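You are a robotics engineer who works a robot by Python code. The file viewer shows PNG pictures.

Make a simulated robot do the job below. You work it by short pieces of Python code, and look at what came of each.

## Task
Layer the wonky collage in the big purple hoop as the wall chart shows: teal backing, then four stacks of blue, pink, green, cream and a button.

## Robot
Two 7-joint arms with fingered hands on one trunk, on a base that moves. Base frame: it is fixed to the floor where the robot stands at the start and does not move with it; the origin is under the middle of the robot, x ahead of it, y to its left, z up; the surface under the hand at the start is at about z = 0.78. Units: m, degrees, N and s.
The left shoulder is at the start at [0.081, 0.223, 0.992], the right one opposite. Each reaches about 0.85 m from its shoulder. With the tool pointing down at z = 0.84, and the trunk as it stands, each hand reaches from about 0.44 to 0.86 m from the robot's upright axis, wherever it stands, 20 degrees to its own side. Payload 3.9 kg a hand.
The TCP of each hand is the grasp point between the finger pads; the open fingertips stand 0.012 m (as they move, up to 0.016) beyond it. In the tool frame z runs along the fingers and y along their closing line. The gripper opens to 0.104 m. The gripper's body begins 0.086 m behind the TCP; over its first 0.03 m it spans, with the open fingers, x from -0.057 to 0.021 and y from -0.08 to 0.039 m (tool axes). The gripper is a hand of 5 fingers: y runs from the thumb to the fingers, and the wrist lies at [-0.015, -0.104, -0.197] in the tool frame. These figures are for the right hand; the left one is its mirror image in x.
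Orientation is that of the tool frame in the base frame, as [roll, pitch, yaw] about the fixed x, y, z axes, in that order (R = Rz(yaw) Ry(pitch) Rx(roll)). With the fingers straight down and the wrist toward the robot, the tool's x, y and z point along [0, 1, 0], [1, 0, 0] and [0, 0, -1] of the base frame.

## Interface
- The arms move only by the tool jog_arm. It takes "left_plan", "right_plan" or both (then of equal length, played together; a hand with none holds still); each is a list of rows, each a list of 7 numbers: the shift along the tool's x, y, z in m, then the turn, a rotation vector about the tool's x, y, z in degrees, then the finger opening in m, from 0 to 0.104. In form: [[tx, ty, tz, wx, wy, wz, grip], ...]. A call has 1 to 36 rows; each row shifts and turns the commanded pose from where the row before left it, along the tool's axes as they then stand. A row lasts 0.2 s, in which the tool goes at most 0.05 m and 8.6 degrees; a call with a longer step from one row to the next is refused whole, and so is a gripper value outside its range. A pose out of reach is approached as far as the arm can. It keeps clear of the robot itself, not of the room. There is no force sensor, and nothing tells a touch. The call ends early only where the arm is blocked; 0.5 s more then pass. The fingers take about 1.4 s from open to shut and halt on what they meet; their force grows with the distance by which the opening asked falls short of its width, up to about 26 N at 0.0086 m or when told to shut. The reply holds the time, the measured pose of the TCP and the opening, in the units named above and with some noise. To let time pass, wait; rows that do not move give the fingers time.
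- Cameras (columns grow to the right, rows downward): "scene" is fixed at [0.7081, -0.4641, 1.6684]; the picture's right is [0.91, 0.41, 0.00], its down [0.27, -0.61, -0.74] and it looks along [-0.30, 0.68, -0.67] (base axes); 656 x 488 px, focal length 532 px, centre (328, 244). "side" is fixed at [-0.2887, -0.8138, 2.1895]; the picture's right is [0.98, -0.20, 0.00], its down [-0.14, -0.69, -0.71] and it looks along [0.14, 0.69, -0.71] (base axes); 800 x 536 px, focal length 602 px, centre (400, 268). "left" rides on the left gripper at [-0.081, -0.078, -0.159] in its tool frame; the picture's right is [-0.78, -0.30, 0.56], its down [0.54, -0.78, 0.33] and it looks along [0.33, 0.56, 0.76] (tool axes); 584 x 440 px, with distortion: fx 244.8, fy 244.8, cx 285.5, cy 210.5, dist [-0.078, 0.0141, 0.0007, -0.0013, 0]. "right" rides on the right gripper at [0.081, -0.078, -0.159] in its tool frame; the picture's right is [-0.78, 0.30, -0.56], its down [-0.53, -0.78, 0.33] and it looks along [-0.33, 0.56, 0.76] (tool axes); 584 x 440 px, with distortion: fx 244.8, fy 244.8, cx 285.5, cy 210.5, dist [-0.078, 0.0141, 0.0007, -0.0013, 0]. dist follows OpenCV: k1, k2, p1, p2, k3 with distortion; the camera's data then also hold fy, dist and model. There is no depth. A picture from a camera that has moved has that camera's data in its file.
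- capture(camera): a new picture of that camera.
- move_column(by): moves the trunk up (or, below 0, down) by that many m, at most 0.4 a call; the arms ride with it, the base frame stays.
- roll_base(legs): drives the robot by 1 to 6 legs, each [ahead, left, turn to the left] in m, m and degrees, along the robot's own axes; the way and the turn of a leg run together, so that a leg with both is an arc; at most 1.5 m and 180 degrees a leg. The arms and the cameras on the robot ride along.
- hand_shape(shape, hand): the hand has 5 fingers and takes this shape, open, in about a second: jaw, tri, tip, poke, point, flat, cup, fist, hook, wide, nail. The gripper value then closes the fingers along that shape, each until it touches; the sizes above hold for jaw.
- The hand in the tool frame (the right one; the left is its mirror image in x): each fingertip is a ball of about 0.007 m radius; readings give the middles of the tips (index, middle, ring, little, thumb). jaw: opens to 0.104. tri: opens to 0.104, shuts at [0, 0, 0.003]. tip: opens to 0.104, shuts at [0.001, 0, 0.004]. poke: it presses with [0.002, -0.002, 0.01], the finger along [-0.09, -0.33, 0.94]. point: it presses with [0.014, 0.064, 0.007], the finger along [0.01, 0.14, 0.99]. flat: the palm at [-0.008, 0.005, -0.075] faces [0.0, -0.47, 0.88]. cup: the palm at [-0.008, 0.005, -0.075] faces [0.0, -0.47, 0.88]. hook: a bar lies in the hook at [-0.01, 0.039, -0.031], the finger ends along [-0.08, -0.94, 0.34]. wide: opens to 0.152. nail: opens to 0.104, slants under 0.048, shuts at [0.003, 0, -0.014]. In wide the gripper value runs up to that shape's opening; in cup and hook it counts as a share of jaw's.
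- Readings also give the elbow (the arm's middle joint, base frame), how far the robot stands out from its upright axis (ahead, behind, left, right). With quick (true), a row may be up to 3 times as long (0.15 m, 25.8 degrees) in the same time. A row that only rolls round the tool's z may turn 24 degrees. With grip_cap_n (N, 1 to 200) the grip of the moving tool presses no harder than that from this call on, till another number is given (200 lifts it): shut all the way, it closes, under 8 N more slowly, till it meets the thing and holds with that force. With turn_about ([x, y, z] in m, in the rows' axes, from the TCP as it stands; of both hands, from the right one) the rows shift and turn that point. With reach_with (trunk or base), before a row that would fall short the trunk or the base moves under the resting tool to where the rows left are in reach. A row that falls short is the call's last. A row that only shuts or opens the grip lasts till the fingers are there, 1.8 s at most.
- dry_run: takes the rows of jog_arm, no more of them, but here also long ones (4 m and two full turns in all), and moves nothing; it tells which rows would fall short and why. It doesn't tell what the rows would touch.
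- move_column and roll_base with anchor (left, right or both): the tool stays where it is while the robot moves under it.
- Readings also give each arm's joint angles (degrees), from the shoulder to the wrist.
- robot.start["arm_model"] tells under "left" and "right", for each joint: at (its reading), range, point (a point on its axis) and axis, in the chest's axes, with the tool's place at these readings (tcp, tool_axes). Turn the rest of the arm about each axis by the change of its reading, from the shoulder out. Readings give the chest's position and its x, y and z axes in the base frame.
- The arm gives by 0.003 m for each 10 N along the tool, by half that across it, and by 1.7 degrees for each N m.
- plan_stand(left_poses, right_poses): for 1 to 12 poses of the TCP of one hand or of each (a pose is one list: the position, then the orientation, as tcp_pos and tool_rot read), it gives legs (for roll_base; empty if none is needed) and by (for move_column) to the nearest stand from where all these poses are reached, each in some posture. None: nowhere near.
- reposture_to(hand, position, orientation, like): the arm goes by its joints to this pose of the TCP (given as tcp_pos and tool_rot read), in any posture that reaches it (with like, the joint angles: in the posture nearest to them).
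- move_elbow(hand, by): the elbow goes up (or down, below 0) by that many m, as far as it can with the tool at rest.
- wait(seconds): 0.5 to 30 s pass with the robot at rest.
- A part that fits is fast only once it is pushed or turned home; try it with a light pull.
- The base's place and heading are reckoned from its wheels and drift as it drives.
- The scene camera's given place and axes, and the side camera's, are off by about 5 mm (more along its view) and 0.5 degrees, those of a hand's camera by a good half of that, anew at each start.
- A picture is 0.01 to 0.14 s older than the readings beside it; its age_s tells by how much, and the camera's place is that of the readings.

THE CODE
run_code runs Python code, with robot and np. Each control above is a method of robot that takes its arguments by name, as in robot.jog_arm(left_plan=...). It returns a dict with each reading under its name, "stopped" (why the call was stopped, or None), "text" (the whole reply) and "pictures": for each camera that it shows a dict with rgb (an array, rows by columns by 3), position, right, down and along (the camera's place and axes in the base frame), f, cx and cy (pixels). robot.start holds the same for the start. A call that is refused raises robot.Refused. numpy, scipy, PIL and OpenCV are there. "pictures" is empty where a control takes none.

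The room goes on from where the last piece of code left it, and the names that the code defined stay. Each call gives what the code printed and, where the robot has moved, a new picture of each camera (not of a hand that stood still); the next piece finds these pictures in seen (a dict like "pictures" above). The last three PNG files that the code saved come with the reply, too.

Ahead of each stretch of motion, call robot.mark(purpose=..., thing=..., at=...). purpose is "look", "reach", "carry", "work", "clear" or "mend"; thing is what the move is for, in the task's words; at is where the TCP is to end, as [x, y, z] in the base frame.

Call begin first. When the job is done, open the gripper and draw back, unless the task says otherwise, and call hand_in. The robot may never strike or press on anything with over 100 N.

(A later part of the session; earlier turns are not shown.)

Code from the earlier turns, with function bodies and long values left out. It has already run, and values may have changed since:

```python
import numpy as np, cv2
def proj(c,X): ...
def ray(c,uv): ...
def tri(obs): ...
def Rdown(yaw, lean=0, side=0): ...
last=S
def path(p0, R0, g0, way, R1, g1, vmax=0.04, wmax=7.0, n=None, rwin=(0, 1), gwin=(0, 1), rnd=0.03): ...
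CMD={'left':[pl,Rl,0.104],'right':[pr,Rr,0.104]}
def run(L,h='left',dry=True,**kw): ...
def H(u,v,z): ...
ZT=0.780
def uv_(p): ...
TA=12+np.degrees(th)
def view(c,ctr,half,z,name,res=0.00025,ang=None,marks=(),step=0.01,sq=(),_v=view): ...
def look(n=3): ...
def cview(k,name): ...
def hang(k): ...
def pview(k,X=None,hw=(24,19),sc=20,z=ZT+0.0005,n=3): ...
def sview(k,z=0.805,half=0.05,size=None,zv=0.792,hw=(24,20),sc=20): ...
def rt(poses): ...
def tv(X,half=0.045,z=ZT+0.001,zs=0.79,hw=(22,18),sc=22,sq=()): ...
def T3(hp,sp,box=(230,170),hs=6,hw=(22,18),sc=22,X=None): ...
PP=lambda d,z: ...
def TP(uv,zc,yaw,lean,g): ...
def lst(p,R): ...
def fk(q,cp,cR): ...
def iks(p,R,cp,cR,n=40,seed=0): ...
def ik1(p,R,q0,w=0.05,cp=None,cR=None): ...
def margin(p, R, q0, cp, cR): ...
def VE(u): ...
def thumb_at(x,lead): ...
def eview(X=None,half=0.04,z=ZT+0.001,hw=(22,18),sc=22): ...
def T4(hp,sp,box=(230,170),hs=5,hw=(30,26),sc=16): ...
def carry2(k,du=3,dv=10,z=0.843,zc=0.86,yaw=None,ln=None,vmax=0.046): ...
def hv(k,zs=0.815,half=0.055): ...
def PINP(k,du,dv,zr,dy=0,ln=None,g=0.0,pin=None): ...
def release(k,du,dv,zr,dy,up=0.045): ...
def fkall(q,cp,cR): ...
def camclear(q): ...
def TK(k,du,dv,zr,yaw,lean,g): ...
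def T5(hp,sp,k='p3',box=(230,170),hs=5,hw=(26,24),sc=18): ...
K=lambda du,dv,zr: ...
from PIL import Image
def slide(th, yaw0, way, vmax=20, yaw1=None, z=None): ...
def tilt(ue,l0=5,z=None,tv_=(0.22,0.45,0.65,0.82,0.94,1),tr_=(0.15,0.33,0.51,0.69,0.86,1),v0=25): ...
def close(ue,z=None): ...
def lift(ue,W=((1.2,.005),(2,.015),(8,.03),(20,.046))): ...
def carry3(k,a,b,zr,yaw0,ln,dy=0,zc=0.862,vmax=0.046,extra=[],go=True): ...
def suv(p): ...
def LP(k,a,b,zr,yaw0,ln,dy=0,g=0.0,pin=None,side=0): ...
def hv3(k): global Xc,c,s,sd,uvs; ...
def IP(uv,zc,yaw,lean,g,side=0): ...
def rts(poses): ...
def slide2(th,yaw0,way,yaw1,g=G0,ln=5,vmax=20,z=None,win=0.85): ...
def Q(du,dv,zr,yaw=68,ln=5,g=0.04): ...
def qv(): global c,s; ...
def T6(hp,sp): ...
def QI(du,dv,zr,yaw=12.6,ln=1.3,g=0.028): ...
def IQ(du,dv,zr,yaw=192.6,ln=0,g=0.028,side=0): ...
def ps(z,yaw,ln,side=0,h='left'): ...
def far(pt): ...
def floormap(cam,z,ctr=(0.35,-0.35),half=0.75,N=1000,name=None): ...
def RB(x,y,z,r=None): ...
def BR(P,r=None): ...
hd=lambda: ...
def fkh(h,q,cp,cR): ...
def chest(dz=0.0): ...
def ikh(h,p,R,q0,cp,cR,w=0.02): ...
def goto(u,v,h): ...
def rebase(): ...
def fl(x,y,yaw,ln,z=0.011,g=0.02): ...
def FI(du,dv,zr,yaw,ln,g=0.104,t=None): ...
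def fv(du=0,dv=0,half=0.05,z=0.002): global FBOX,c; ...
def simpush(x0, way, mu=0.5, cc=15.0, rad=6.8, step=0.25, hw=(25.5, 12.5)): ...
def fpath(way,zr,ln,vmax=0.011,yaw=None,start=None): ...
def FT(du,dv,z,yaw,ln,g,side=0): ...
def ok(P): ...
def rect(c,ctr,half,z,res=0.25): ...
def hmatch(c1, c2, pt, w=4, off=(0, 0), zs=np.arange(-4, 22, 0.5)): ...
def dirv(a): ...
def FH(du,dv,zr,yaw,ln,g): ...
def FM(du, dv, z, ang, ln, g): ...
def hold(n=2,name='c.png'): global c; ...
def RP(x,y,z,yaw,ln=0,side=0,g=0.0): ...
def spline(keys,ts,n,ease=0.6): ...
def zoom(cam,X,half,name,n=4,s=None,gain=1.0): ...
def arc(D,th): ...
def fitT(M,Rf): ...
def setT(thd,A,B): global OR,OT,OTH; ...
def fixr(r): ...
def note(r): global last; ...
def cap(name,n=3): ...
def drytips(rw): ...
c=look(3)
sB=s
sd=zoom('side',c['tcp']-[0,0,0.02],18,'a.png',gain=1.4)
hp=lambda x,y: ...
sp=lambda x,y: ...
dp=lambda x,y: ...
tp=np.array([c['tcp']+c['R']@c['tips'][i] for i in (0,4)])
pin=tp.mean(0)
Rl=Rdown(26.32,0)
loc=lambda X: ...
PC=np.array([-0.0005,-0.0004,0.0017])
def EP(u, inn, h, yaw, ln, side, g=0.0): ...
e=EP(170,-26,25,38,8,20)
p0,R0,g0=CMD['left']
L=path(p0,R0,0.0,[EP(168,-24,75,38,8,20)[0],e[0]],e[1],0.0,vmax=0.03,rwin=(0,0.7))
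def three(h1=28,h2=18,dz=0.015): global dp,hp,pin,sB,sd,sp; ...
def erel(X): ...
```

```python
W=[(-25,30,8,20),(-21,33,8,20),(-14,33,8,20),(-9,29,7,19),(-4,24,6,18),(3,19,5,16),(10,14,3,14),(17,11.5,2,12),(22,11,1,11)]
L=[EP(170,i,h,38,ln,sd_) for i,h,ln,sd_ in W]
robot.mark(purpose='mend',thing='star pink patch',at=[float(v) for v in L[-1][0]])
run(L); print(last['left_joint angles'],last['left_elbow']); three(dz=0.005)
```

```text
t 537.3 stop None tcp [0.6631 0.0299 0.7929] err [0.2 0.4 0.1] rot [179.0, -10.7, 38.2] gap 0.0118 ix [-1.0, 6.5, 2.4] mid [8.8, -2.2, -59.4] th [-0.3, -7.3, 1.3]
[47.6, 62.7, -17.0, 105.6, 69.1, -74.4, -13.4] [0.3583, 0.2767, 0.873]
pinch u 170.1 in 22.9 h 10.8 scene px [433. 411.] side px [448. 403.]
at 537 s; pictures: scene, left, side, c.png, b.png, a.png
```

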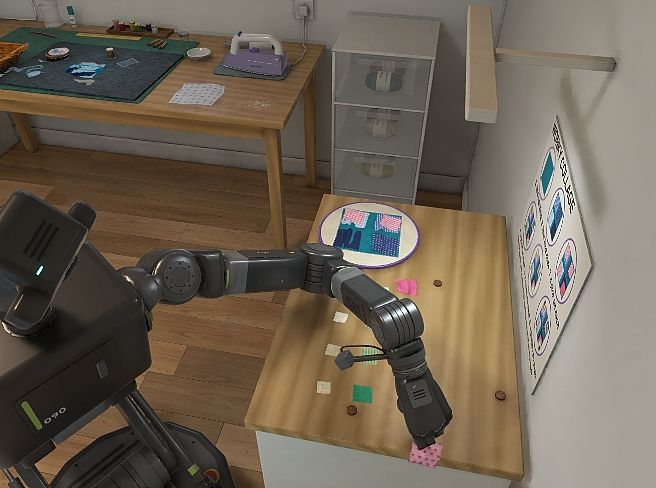

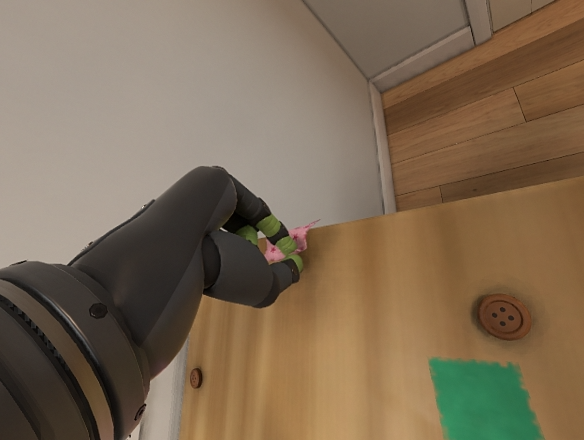

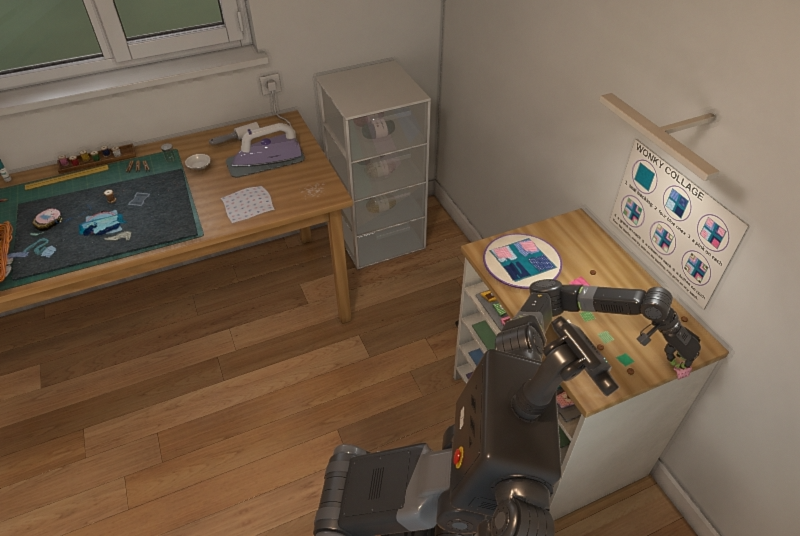

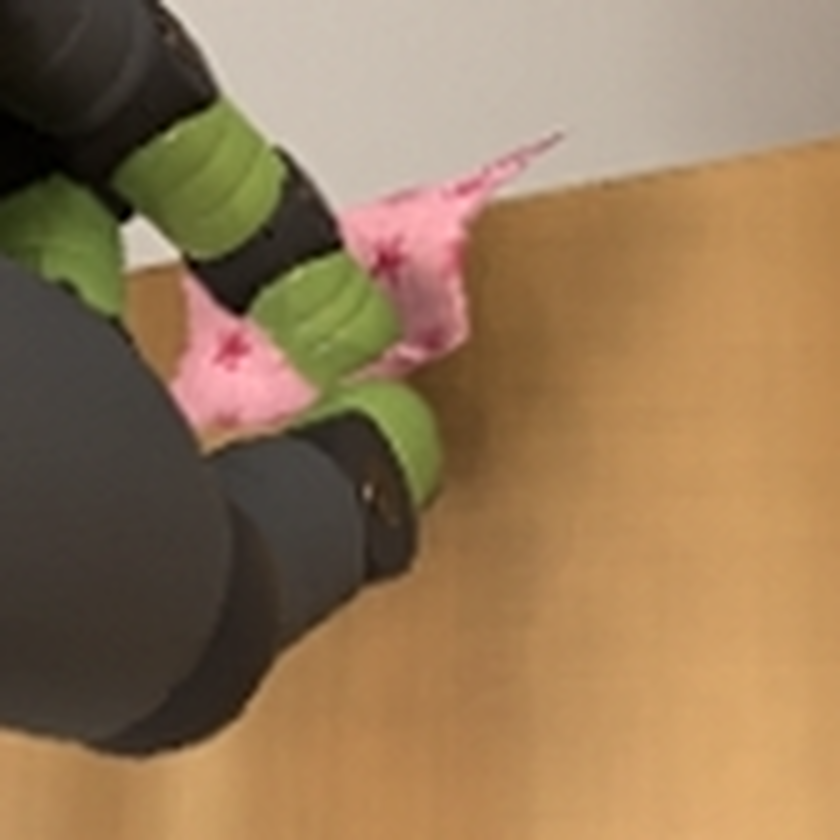

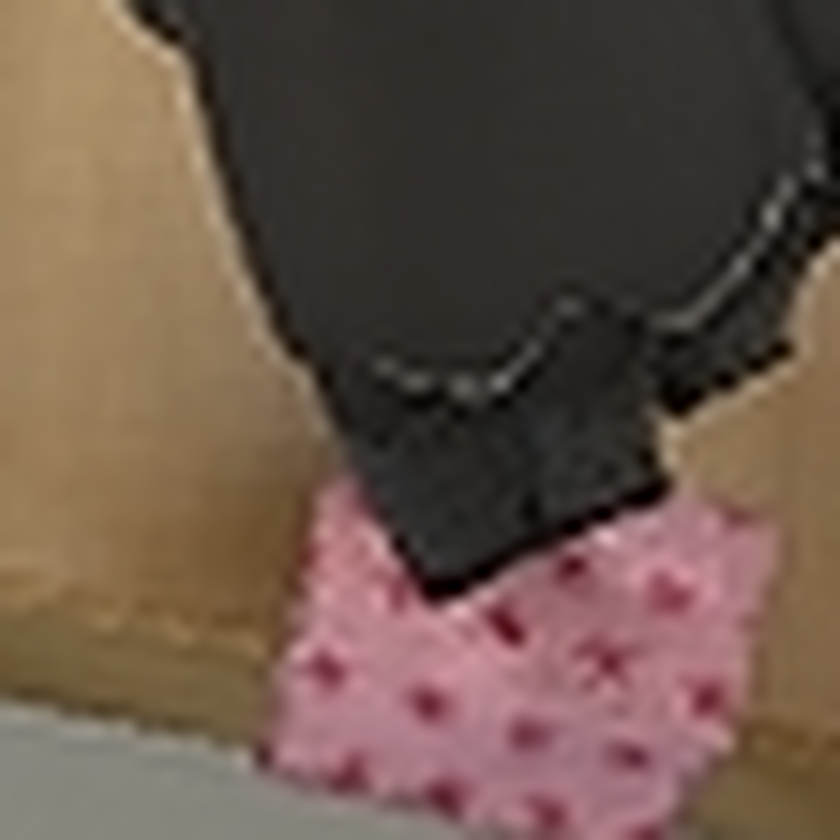

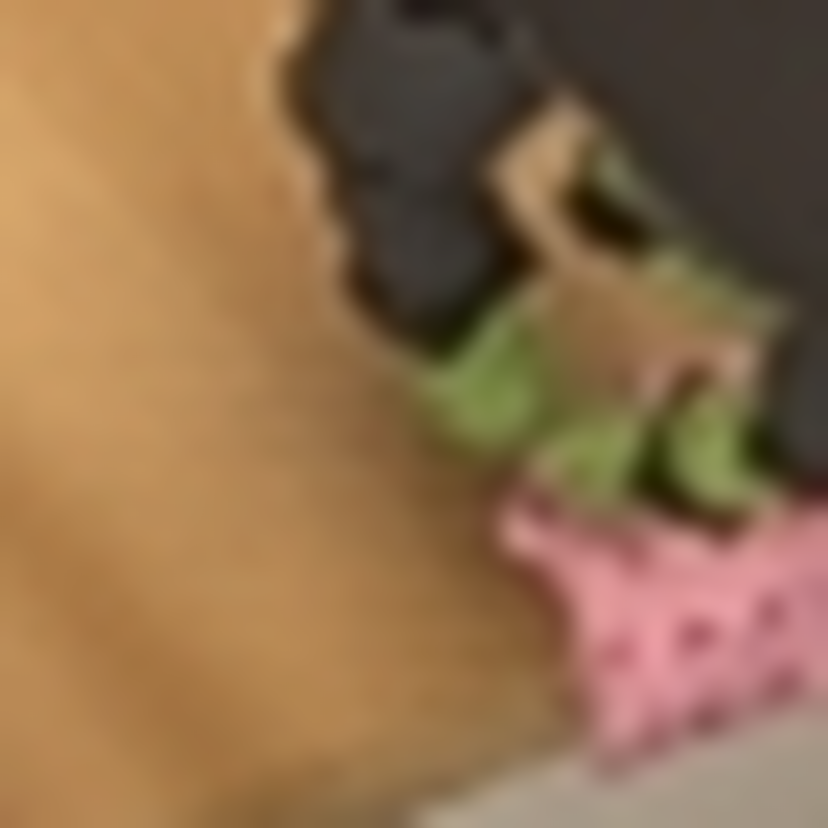

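```python
W=[(26,10.5,1,10,38),(33,10,0.5,9,37),(42,10,0,8,36),(53,10,0,6,34),(65,10,0,4,32),(76,10,0,2,30),(84,10,0,1,29),(88,10,0,0,28)]
L=[EP(170,i,h,yw,ln,sd_) for i,h,ln,sd_,yw in W]
robot.mark(purpose='mend',thing='star pink patch',at=[float(v) for v in L[-1][0]])
run(L); print(last['left_joint angles'],last['left_elbow']); three(dz=0.015)
view(c,np.array(H(0.185,(VE(170)+70)/1000,0)),0.05,ZT+0.001,'a.png',res=0.05/440,marks=[c['tcp']+c['R']@c['tips'][i] for i in (0,4)])
```

```text
t 539.5 stop None tcp [0.6485 0.0954 0.7929] err [-1.3  1.2  1.2] rot [180.0, 0.0, 27.9] gap 0.0118 ix [-1.0, 6.5, 2.4] mid [8.8, -2.2, -59.4] th [-0.3, -7.3, 1.3]
[44.4, 67.2, -10.5, 90.8, 91.6, -80.8, -36.0] [0.3452, 0.2918, 0.8898]
pinch u 170.1 in 89.5 h 11.0 scene px [452. 365.] side px [479. 372.]
at 539 s; pictures: scene, left, side, c.png, b.png, a.png
```

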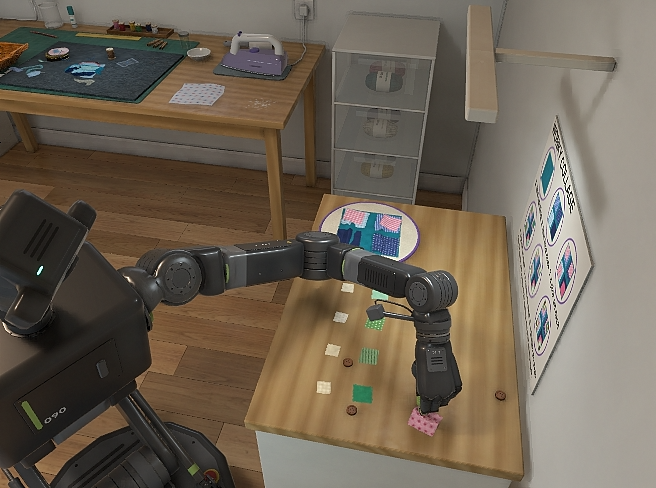

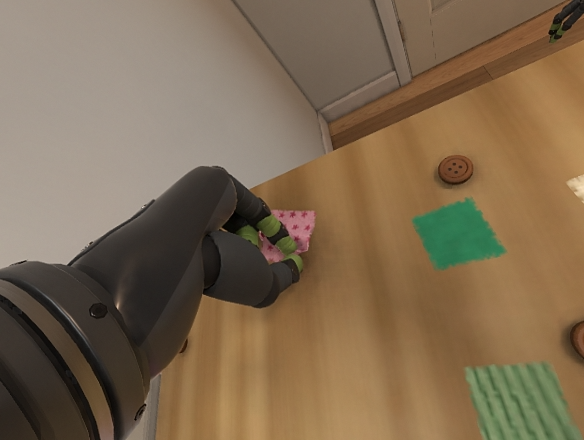

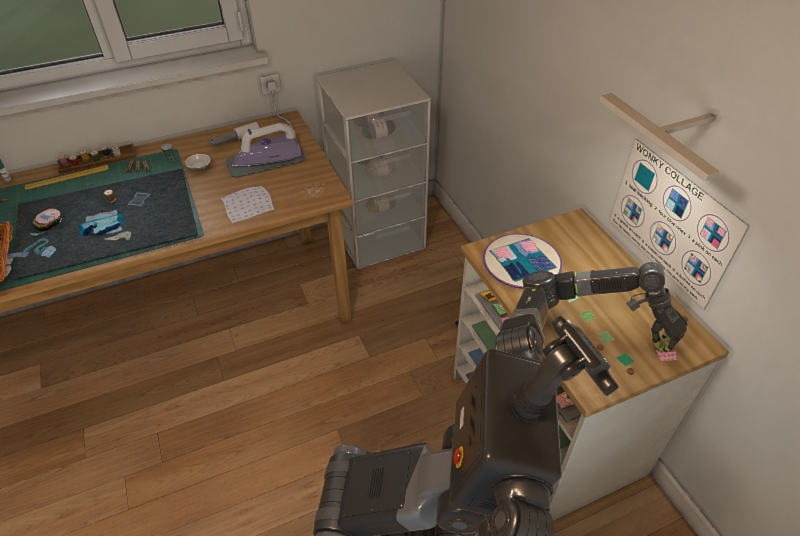

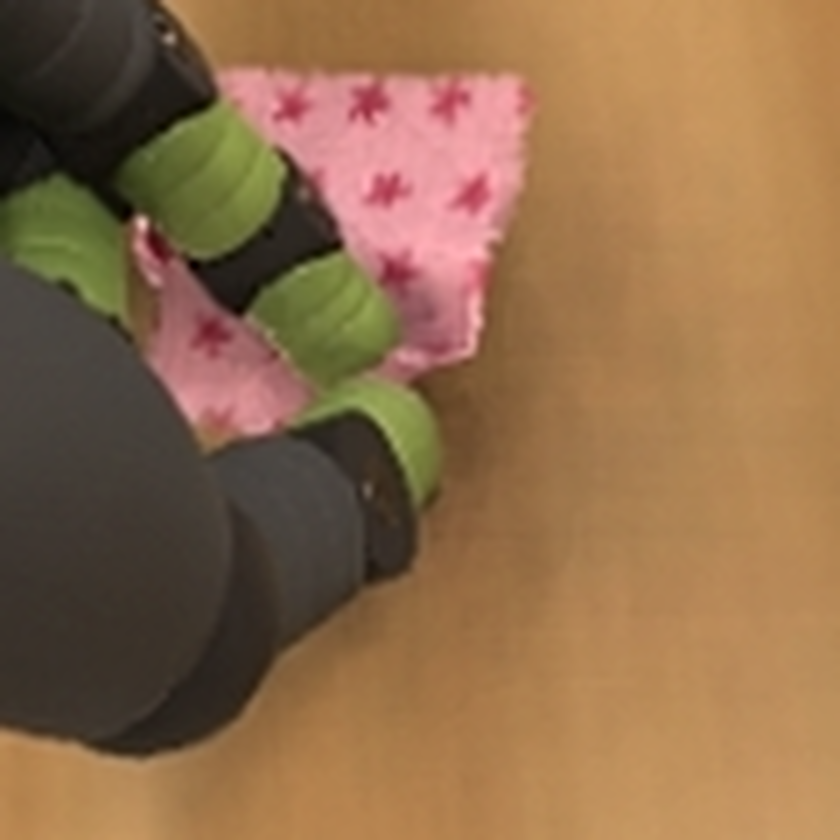

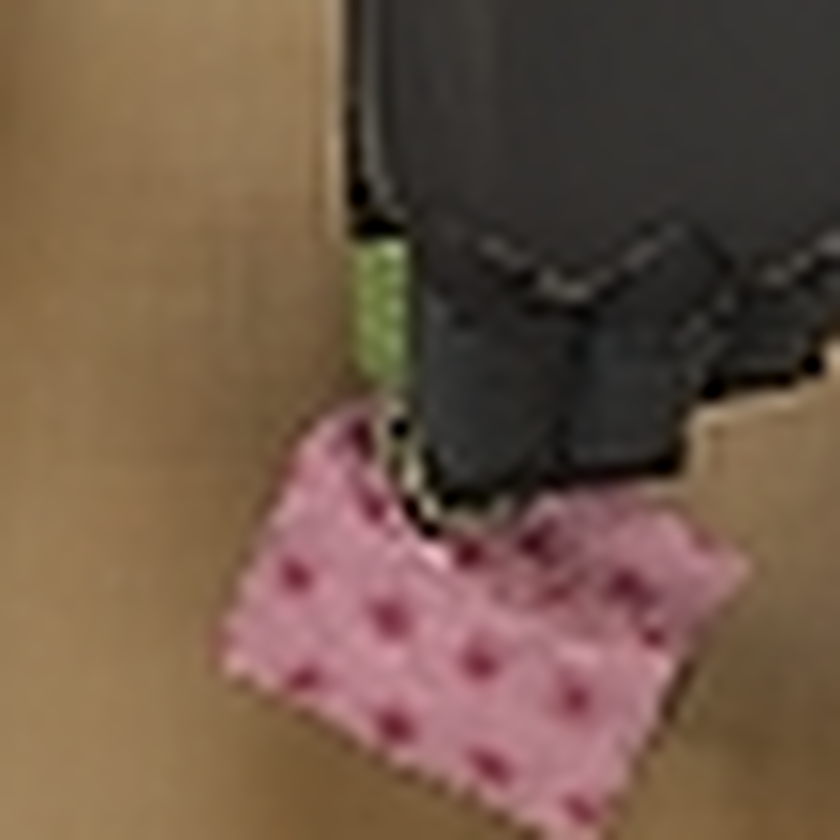

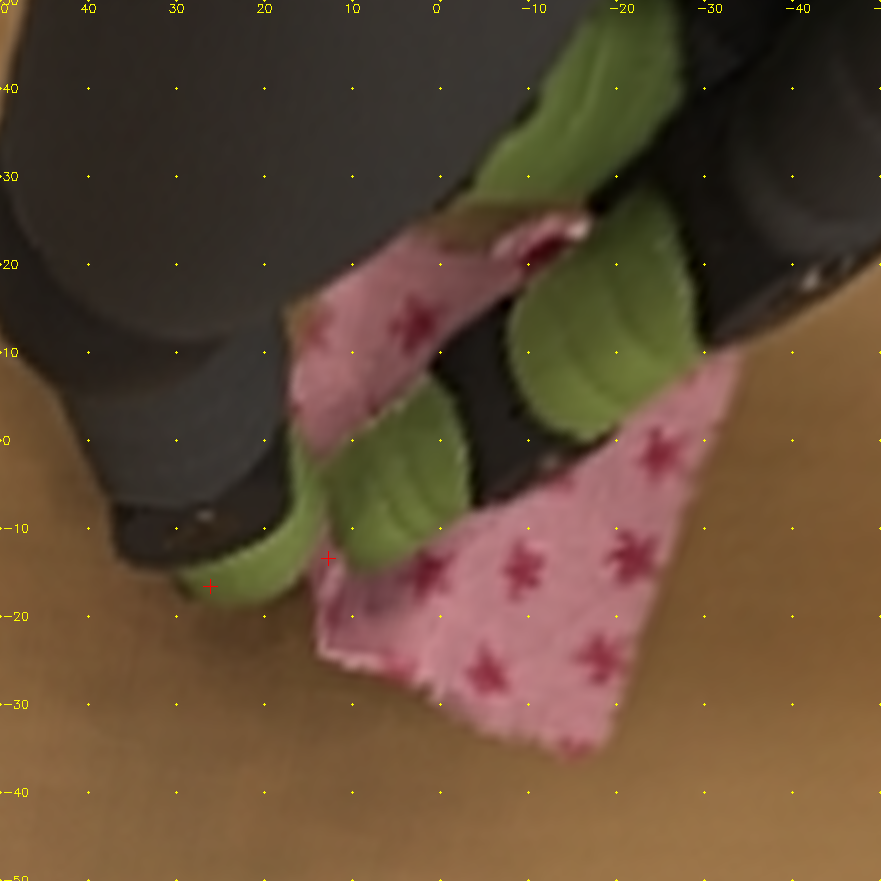

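```python
ix=uv_(c['tcp']+c['R']@c['tips'][0])-np.array([-0.3,1.3]); print(ix)
dy=dirv(28-TA-90)
L=[IP(ix,ZT+0.009,28,0,0.0),IP(ix+0.5*dy,ZT+0.0085,28,0,0.010),IP(ix+0.5*dy,ZT+0.0085,28,0,0.018),IP(ix+dy,ZT+0.014,28,0,0.02),IP(ix+4*dy,ZT+0.026,30,1,0.02),IP(ix+10*dy+[8,0],ZT+0.036,33,2,0.02),IP(ix+14*dy+[14,0],ZT+0.040,36,3,0.02)]
robot.mark(purpose='mend',thing='star pink patch',at=[float(v) for v in L[-1][0]])
run(L)
XS=np.array(H(0.180,(VE(170)+68)/1000,0))
def tw(X=None,half=0.045,h1=26):
    global c,sB
    X=XS if X is None else X; c=look(4); tp=[c['tcp']+c['R']@c['tips'][i] for i in (0,4)]
    view(c,X,half,ZT+0.001,'a.png',res=half/440,marks=tp); sB=zoom('scene',np.r_[X[:2],ZT],h1,'b.png')
    o=uv_(X); print('ctr',o,'index',uv_(tp[0])-o,round((tp[0][2]-ZT)*1000-7,1),'thumb',uv_(tp[1])-o,round((tp[1][2]-ZT)*1000-7,1),'cam',uv_(c['position'])-o,round((c['position'][2]-ZT)*1000))
tw()
```

```text
[ 171.9 -480.8]
t 541.2 stop None tcp [0.6626 0.0946 0.8237] err [-0.1  1.2  0.4] rot [177.0, 0.3, 36.1] gap 0.0181 ix [-0.7, 15.5, 4.3] mid [8.3, -3.5, -47.5] th [-0.4, -17.6, 2.2]
ctr [ 180.  -494.2] index [9.3 3.7] 32.9 thumb [-4.1 34.1] 33.3 cam [-104.4   63.1] 199
at 541 s; pictures: scene, left, side, a.png, b.png
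```

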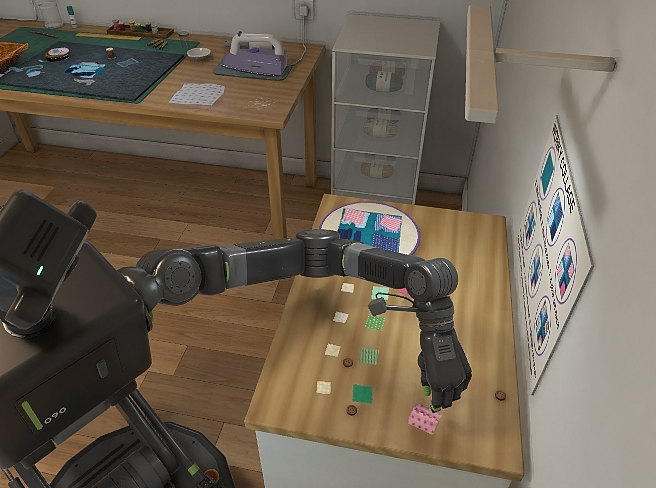

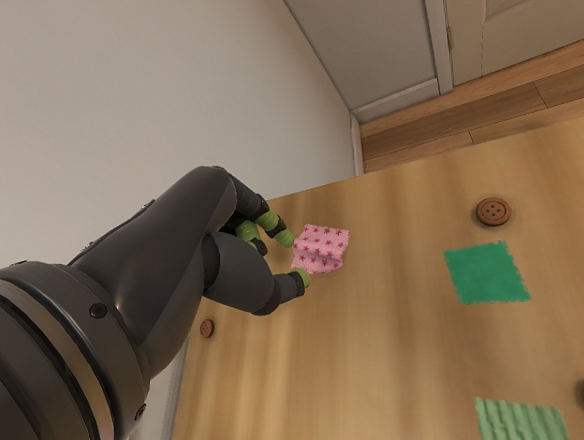

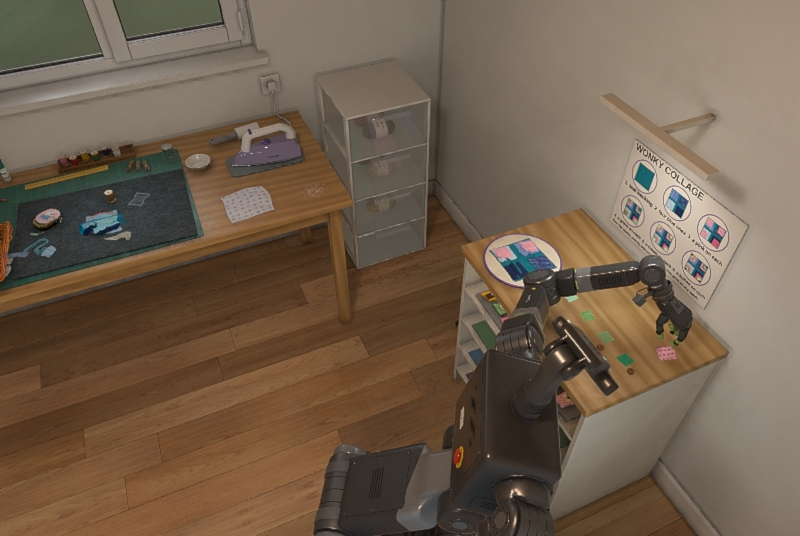

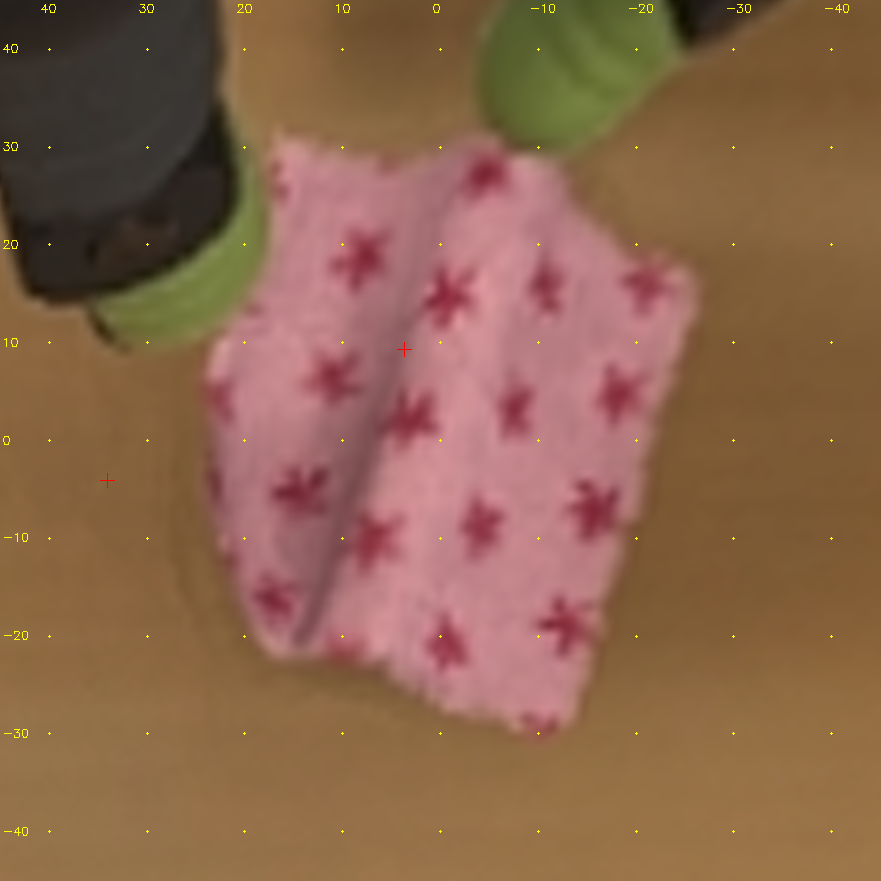

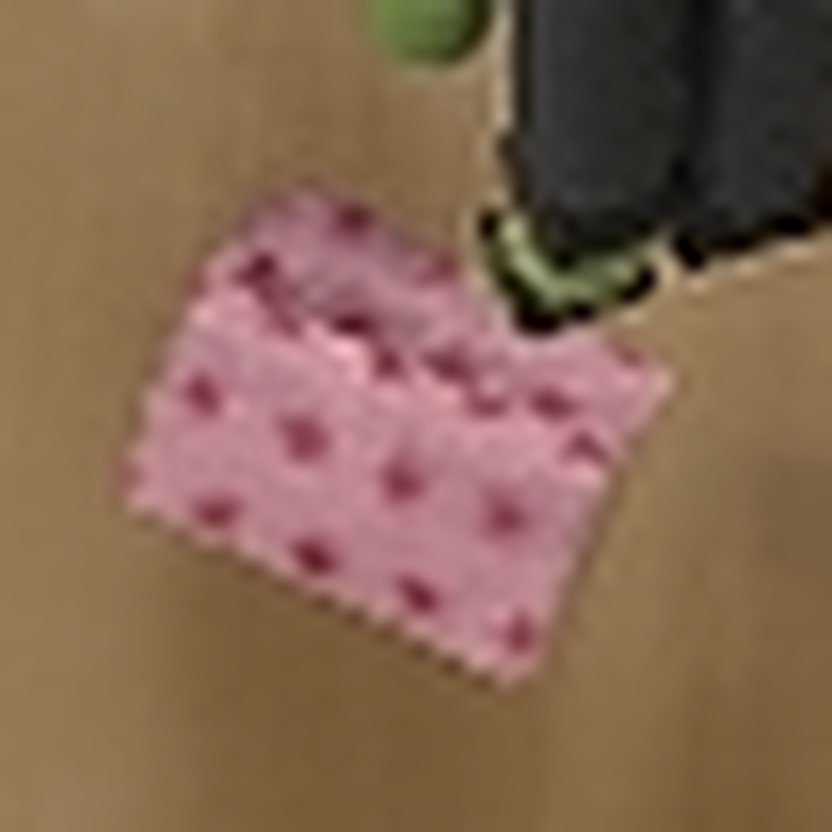

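```python
q=proj(c,XS+[0,0,ZT]).astype(int); hb=q-40; print(hb)
Image.fromarray(cv2.resize(c['rgb'][hb[1]:hb[1]+80,hb[0]:hb[0]+80],None,fx=11,fy=11,interpolation=cv2.INTER_LANCZOS4)).save('c.png')
view(sB,XS,0.045,ZT+0.001,'b.png',res=0.045/440)
sd=cap('side',4); view(sd,XS,0.045,ZT+0.001,'a.png',res=0.045/440)
print(uv_(sB['position'])-uv_(XS),sB['position'][2]-ZT,uv_(sd['position'])-uv_(XS),sd['position'][2]-ZT)
```

```text
[279 207]
[ -65.8 -538.7] 0.8884000000000001 [-1113.   -678.4] 1.4094999999999998
at 541 s; pictures: c.png, b.png, a.png
```

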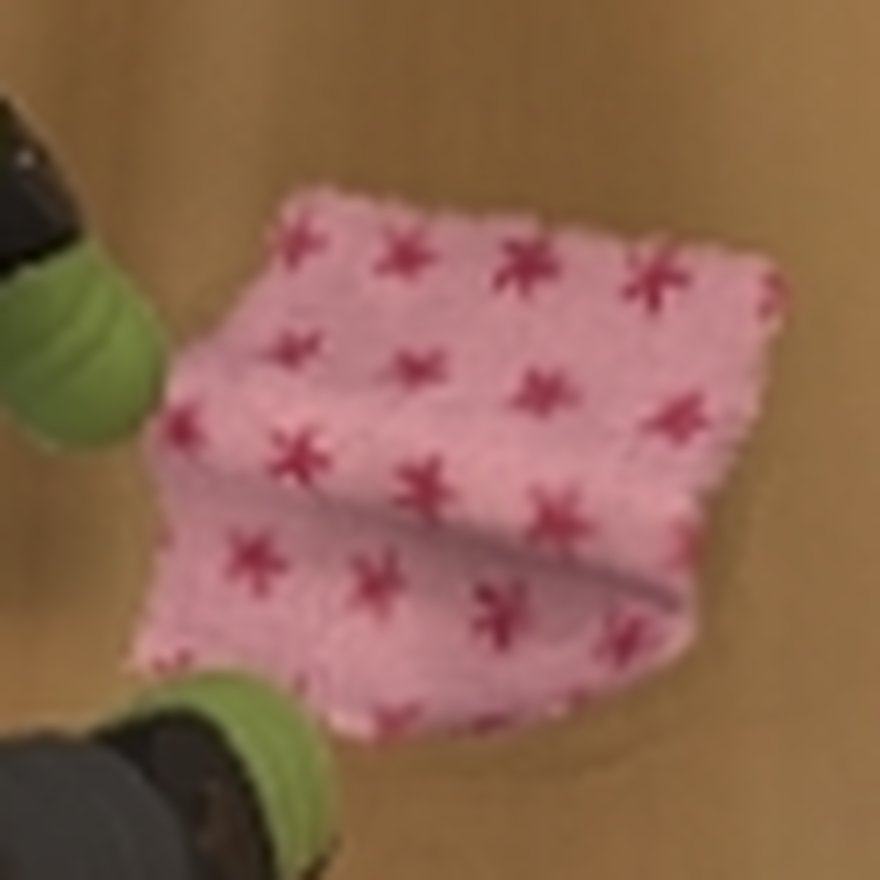

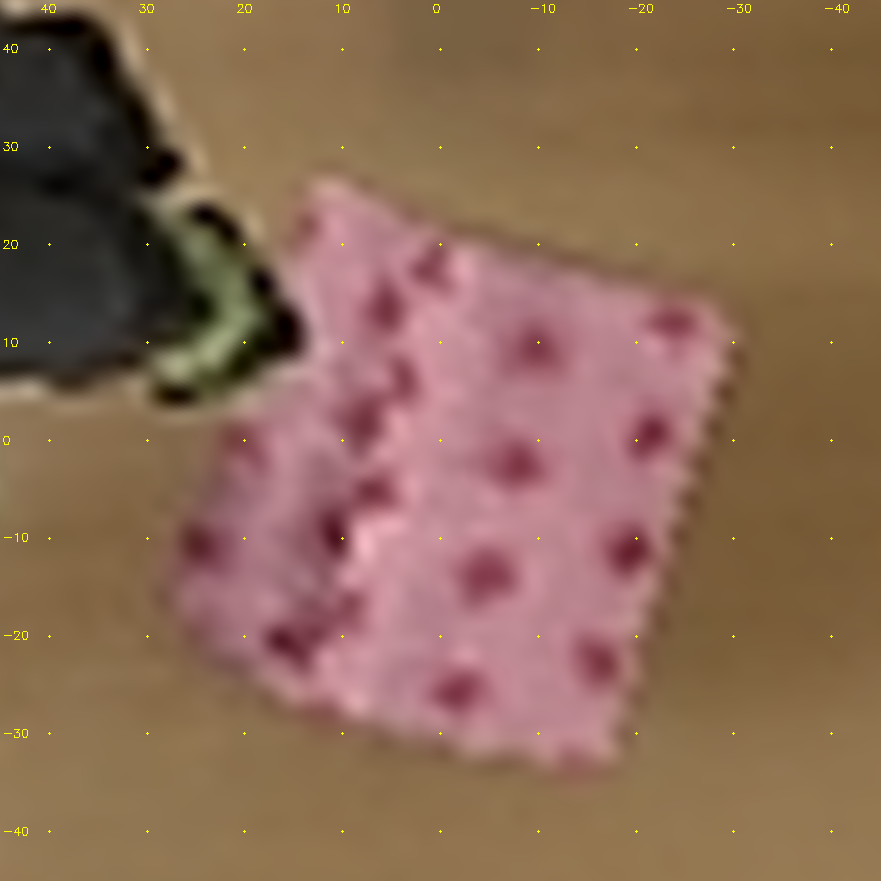

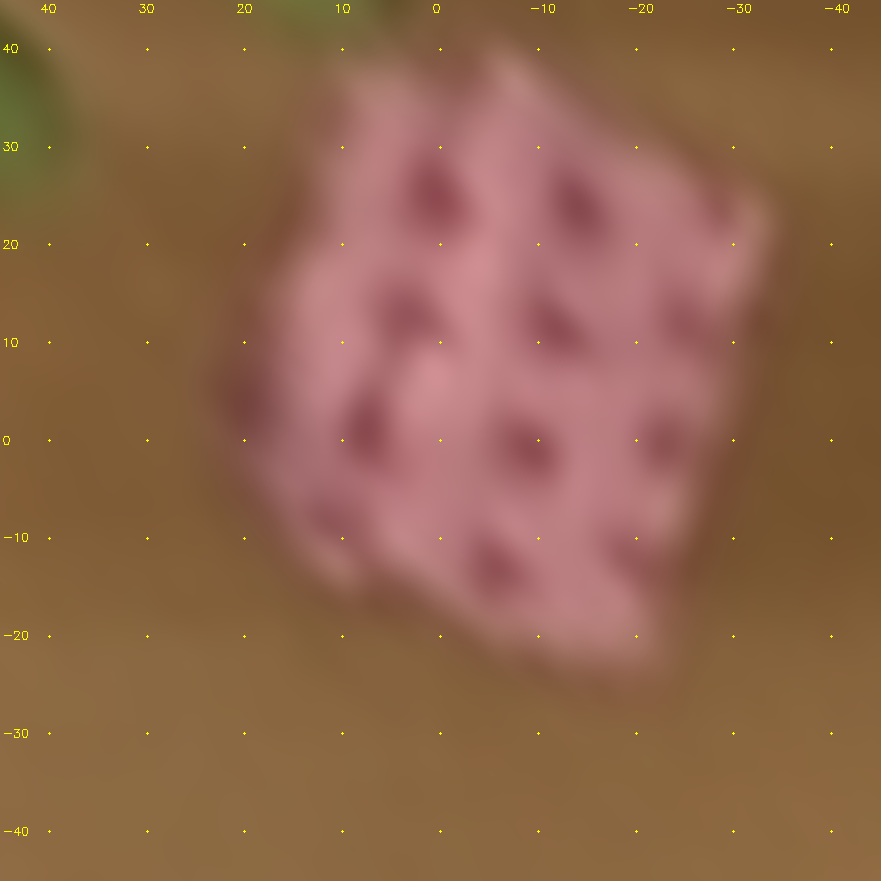

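```python
def SP(uv,zr,yaw,ln,g,side=0):
    R=Rdown(yaw,ln,side); t=np.array([-0.0005,-0.0007,0.0033])
    return np.array(H(uv[0]/1000,uv[1]/1000,ZT+0.007+zr/1000))-R@t,R,g
o=uv_(XS); m=o+[0,1.0]; yw=2
p0,R0,g0=CMD['left']; h_=SP(m,12,yw,4,0.015,5)
L=path(p0,R0,g0,[h_[0]],h_[1],0.015,n=6)+[SP(m,5,yw,4,0.015,5),SP(m,0.8,yw,4,0.015,5)]
L2=[SP(m,0.6,yw,3.5,0.021,5),SP(m,0.6,yw,3,0.028,5),SP(m,0.6,yw,2.6,0.034,5),SP(m,0.6,yw,2.6,0.034,5)]
print(rt(L+L2))
robot.mark(purpose='mend',thing='star pink patch',at=[float(v) for v in L[-1][0]])
run(L+L2); print(last['left_joint angles'],camclear(last['left_joint angles'])); tw()
```

```text
OK
t 543.9 stop None tcp [0.6629 0.0751 0.7932] err [-0.1 -2.1  2.2] rot [177.3, -5.1, 2.0] gap 0.0343 ix [-0.4, 23.5, 3.3] mid [8.3, -3.5, -47.5] th [0.5, -26.2, 3.1]
[55.9, 59.2, -15.5, 79.5, 95.4, -92.8, -64.3] (58, 90)
ctr [ 180.  -494.2] index [ -4.6 -23.4] 4.2 thumb [ 4.9 25.3] 2.2 cam [-78.7  99.1] 161
at 544 s; pictures: scene, left, side, a.png, b.png
```

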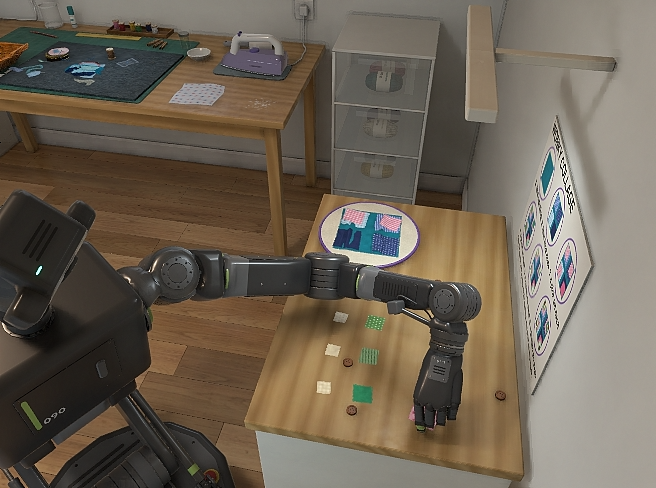

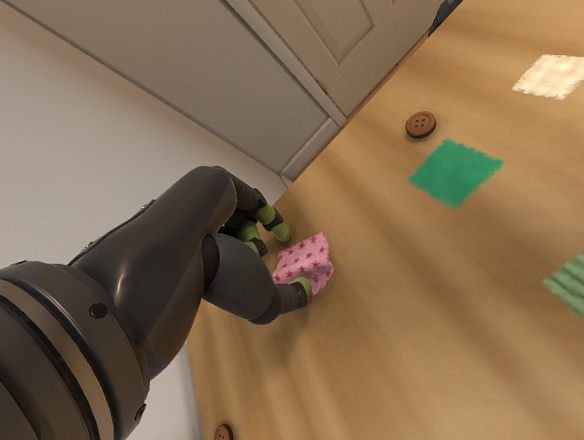

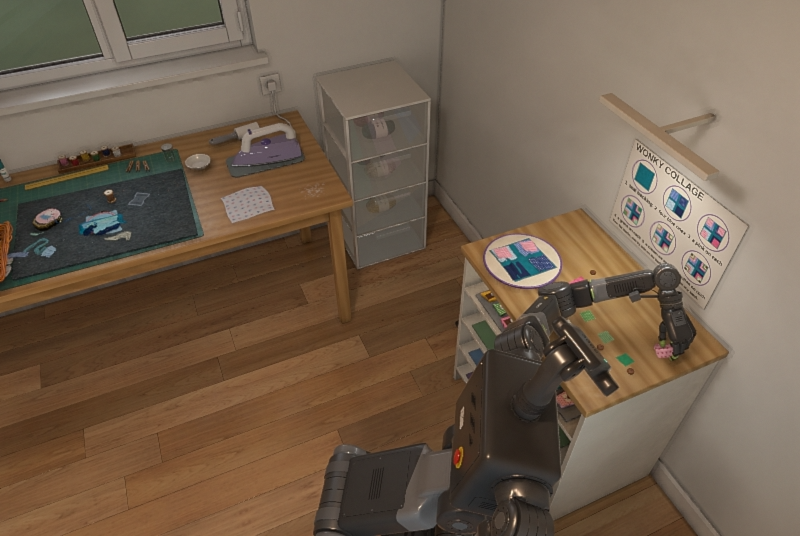

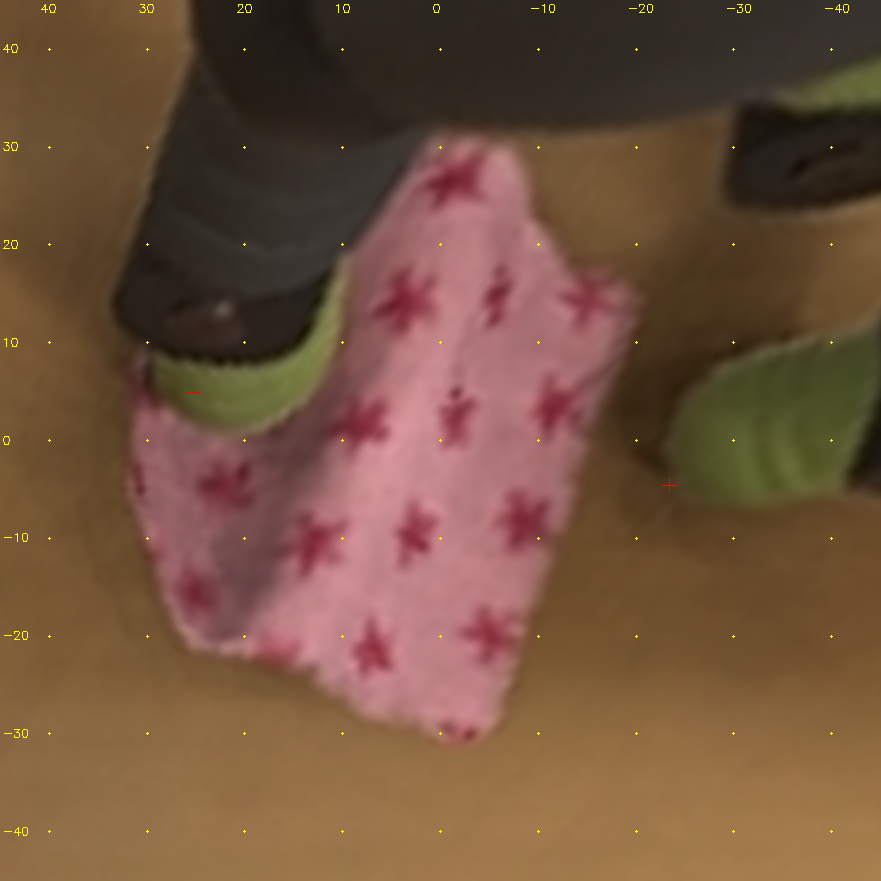

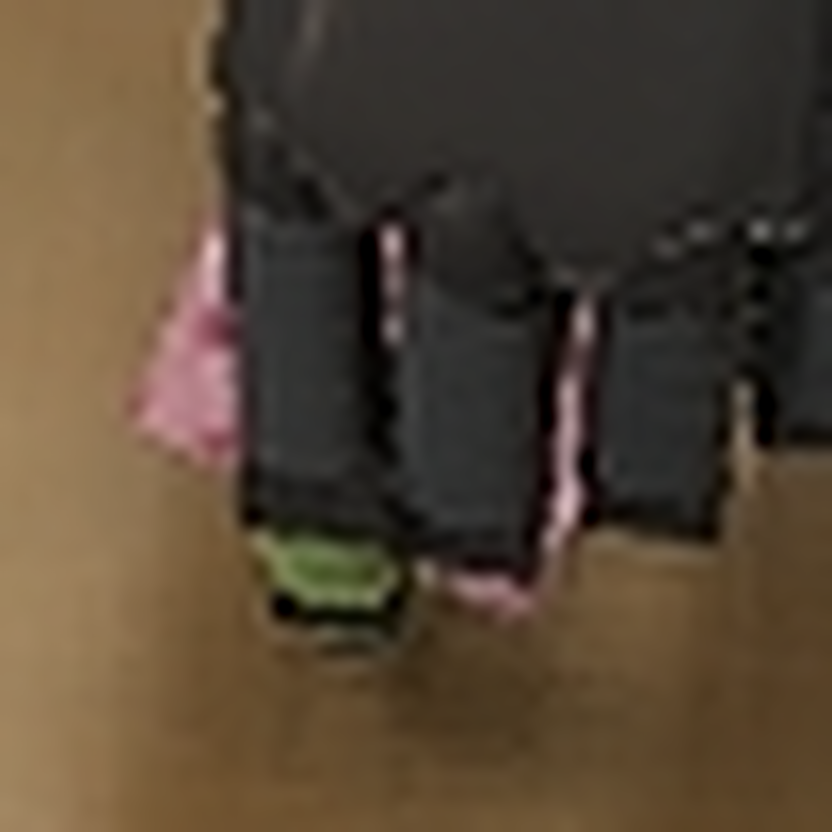

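```python
m=o+[0.0,9.0]; yw=2
L=[SP(o+[0,2],7,yw,2.6,0.034,5),SP(o+[0,5],13,yw,2,0.024,5),SP(m,14,yw,1.5,0.016,5),SP(m,12,yw,1.5,0.016,5),SP(m,6,yw,1.5,0.016,5),SP(m,1.0,yw,1.5,0.016,5)]
robot.mark(purpose='mend',thing='star pink patch',at=[float(v) for v in L[-1][0]])
run(L); tw()
```

```text
t 545.5 stop None tcp [0.661  0.0842 0.7926] err [-0.4 -0.7  1.3] rot [178.5, -5.0, 2.3] gap 0.0137 ix [-1.0, 13.7, 4.1] mid [9.1, -4.1, -47.8] th [0.4, -14.7, 4.1]
ctr [ 180.  -494.2] index [-2.7 -5.1] 1.8 thumb [ 3.3 22.6] 1.1 cam [-79.2 104. ] 162
at 545 s; pictures: scene, left, side, a.png, b.png
```

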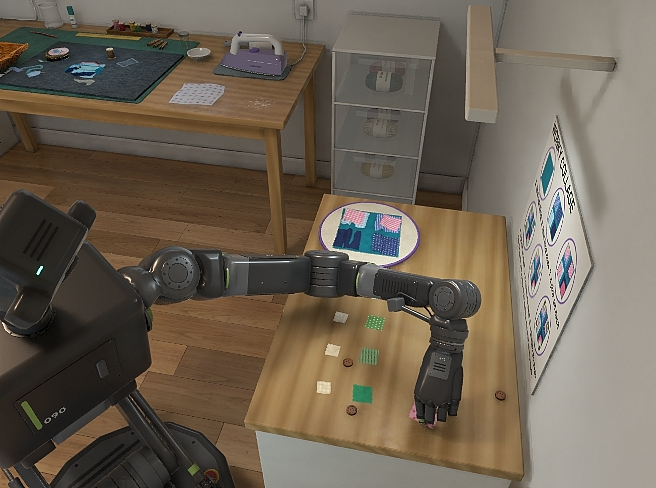

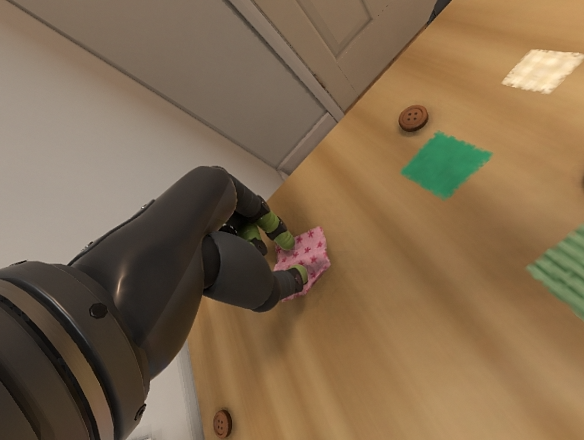

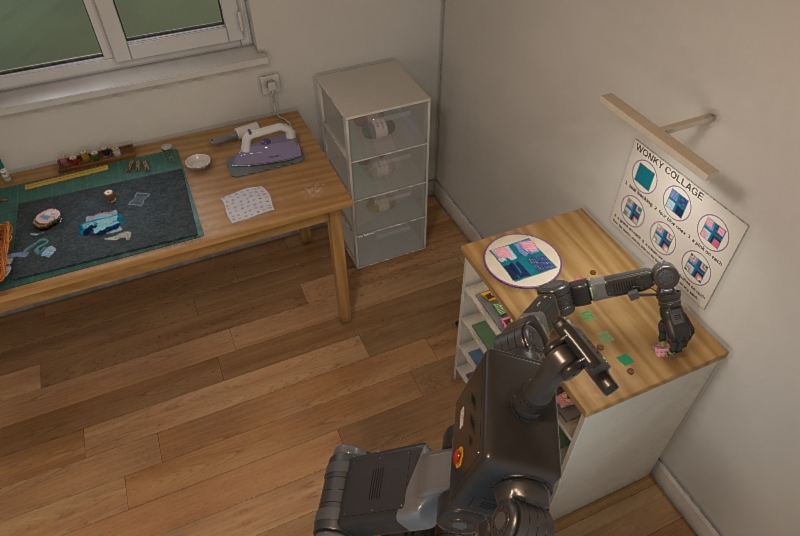

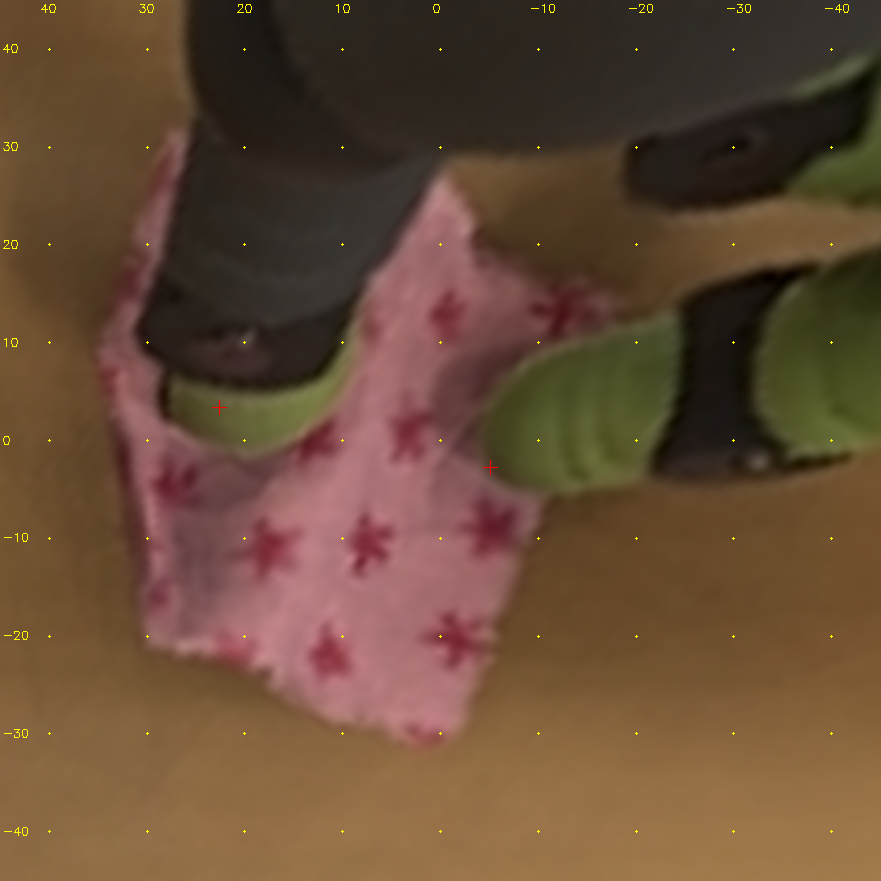

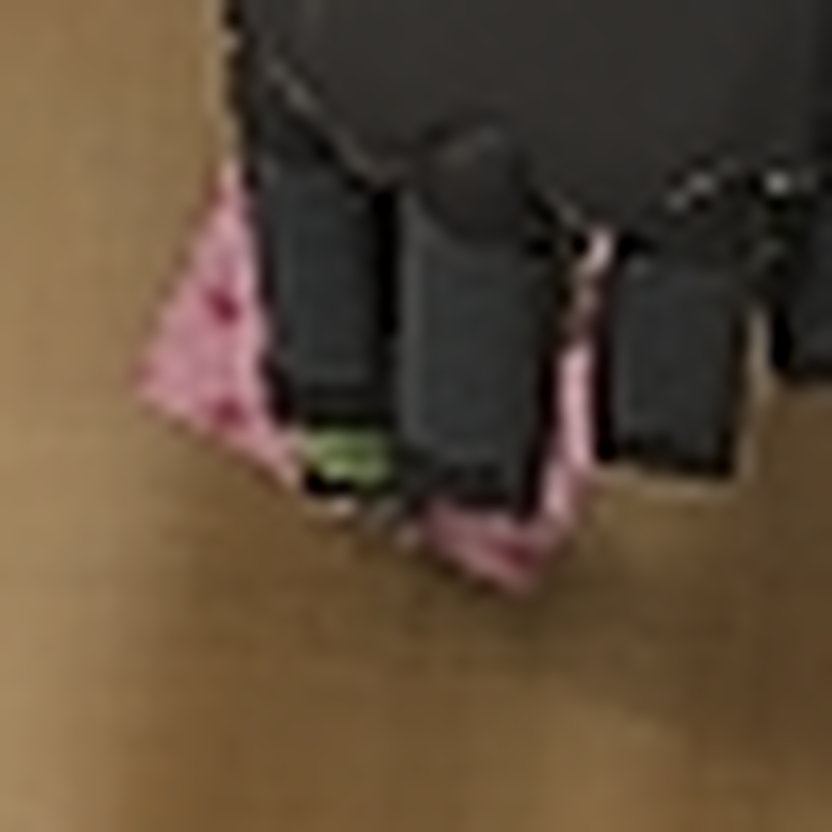

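```python
L=[SP(m,0.6,yw,0,0.016,5),SP(m,0.3,yw,-0.3,0.021,5),SP(m,0.1,yw,-0.3,0.026,5),SP(m,0.1,yw,-0.3,0.029,5),SP(m,0.1,yw,-0.3,0.029,5)]
robot.mark(purpose='mend',thing='star pink patch',at=[float(v) for v in L[-1][0]])
run(L); tw()
```

```text
t 547.1 stop None tcp [0.6616 0.085  0.7916] err [0.2 0.2 1.2] rot [179.9, -5.1, 2.2] gap 0.0253 ix [-1.2, 16.5, 3.2] mid [8.6, -4.3, -51.7] th [-1.2, -14.8, 2.5]
ctr [ 180.  -494.2] index [-2.7 -6.8] 1.1 thumb [ 2.4 24.1] 1.7 cam [-79.2 101.3] 162
at 547 s; pictures: scene, left, side, a.png, b.png
```

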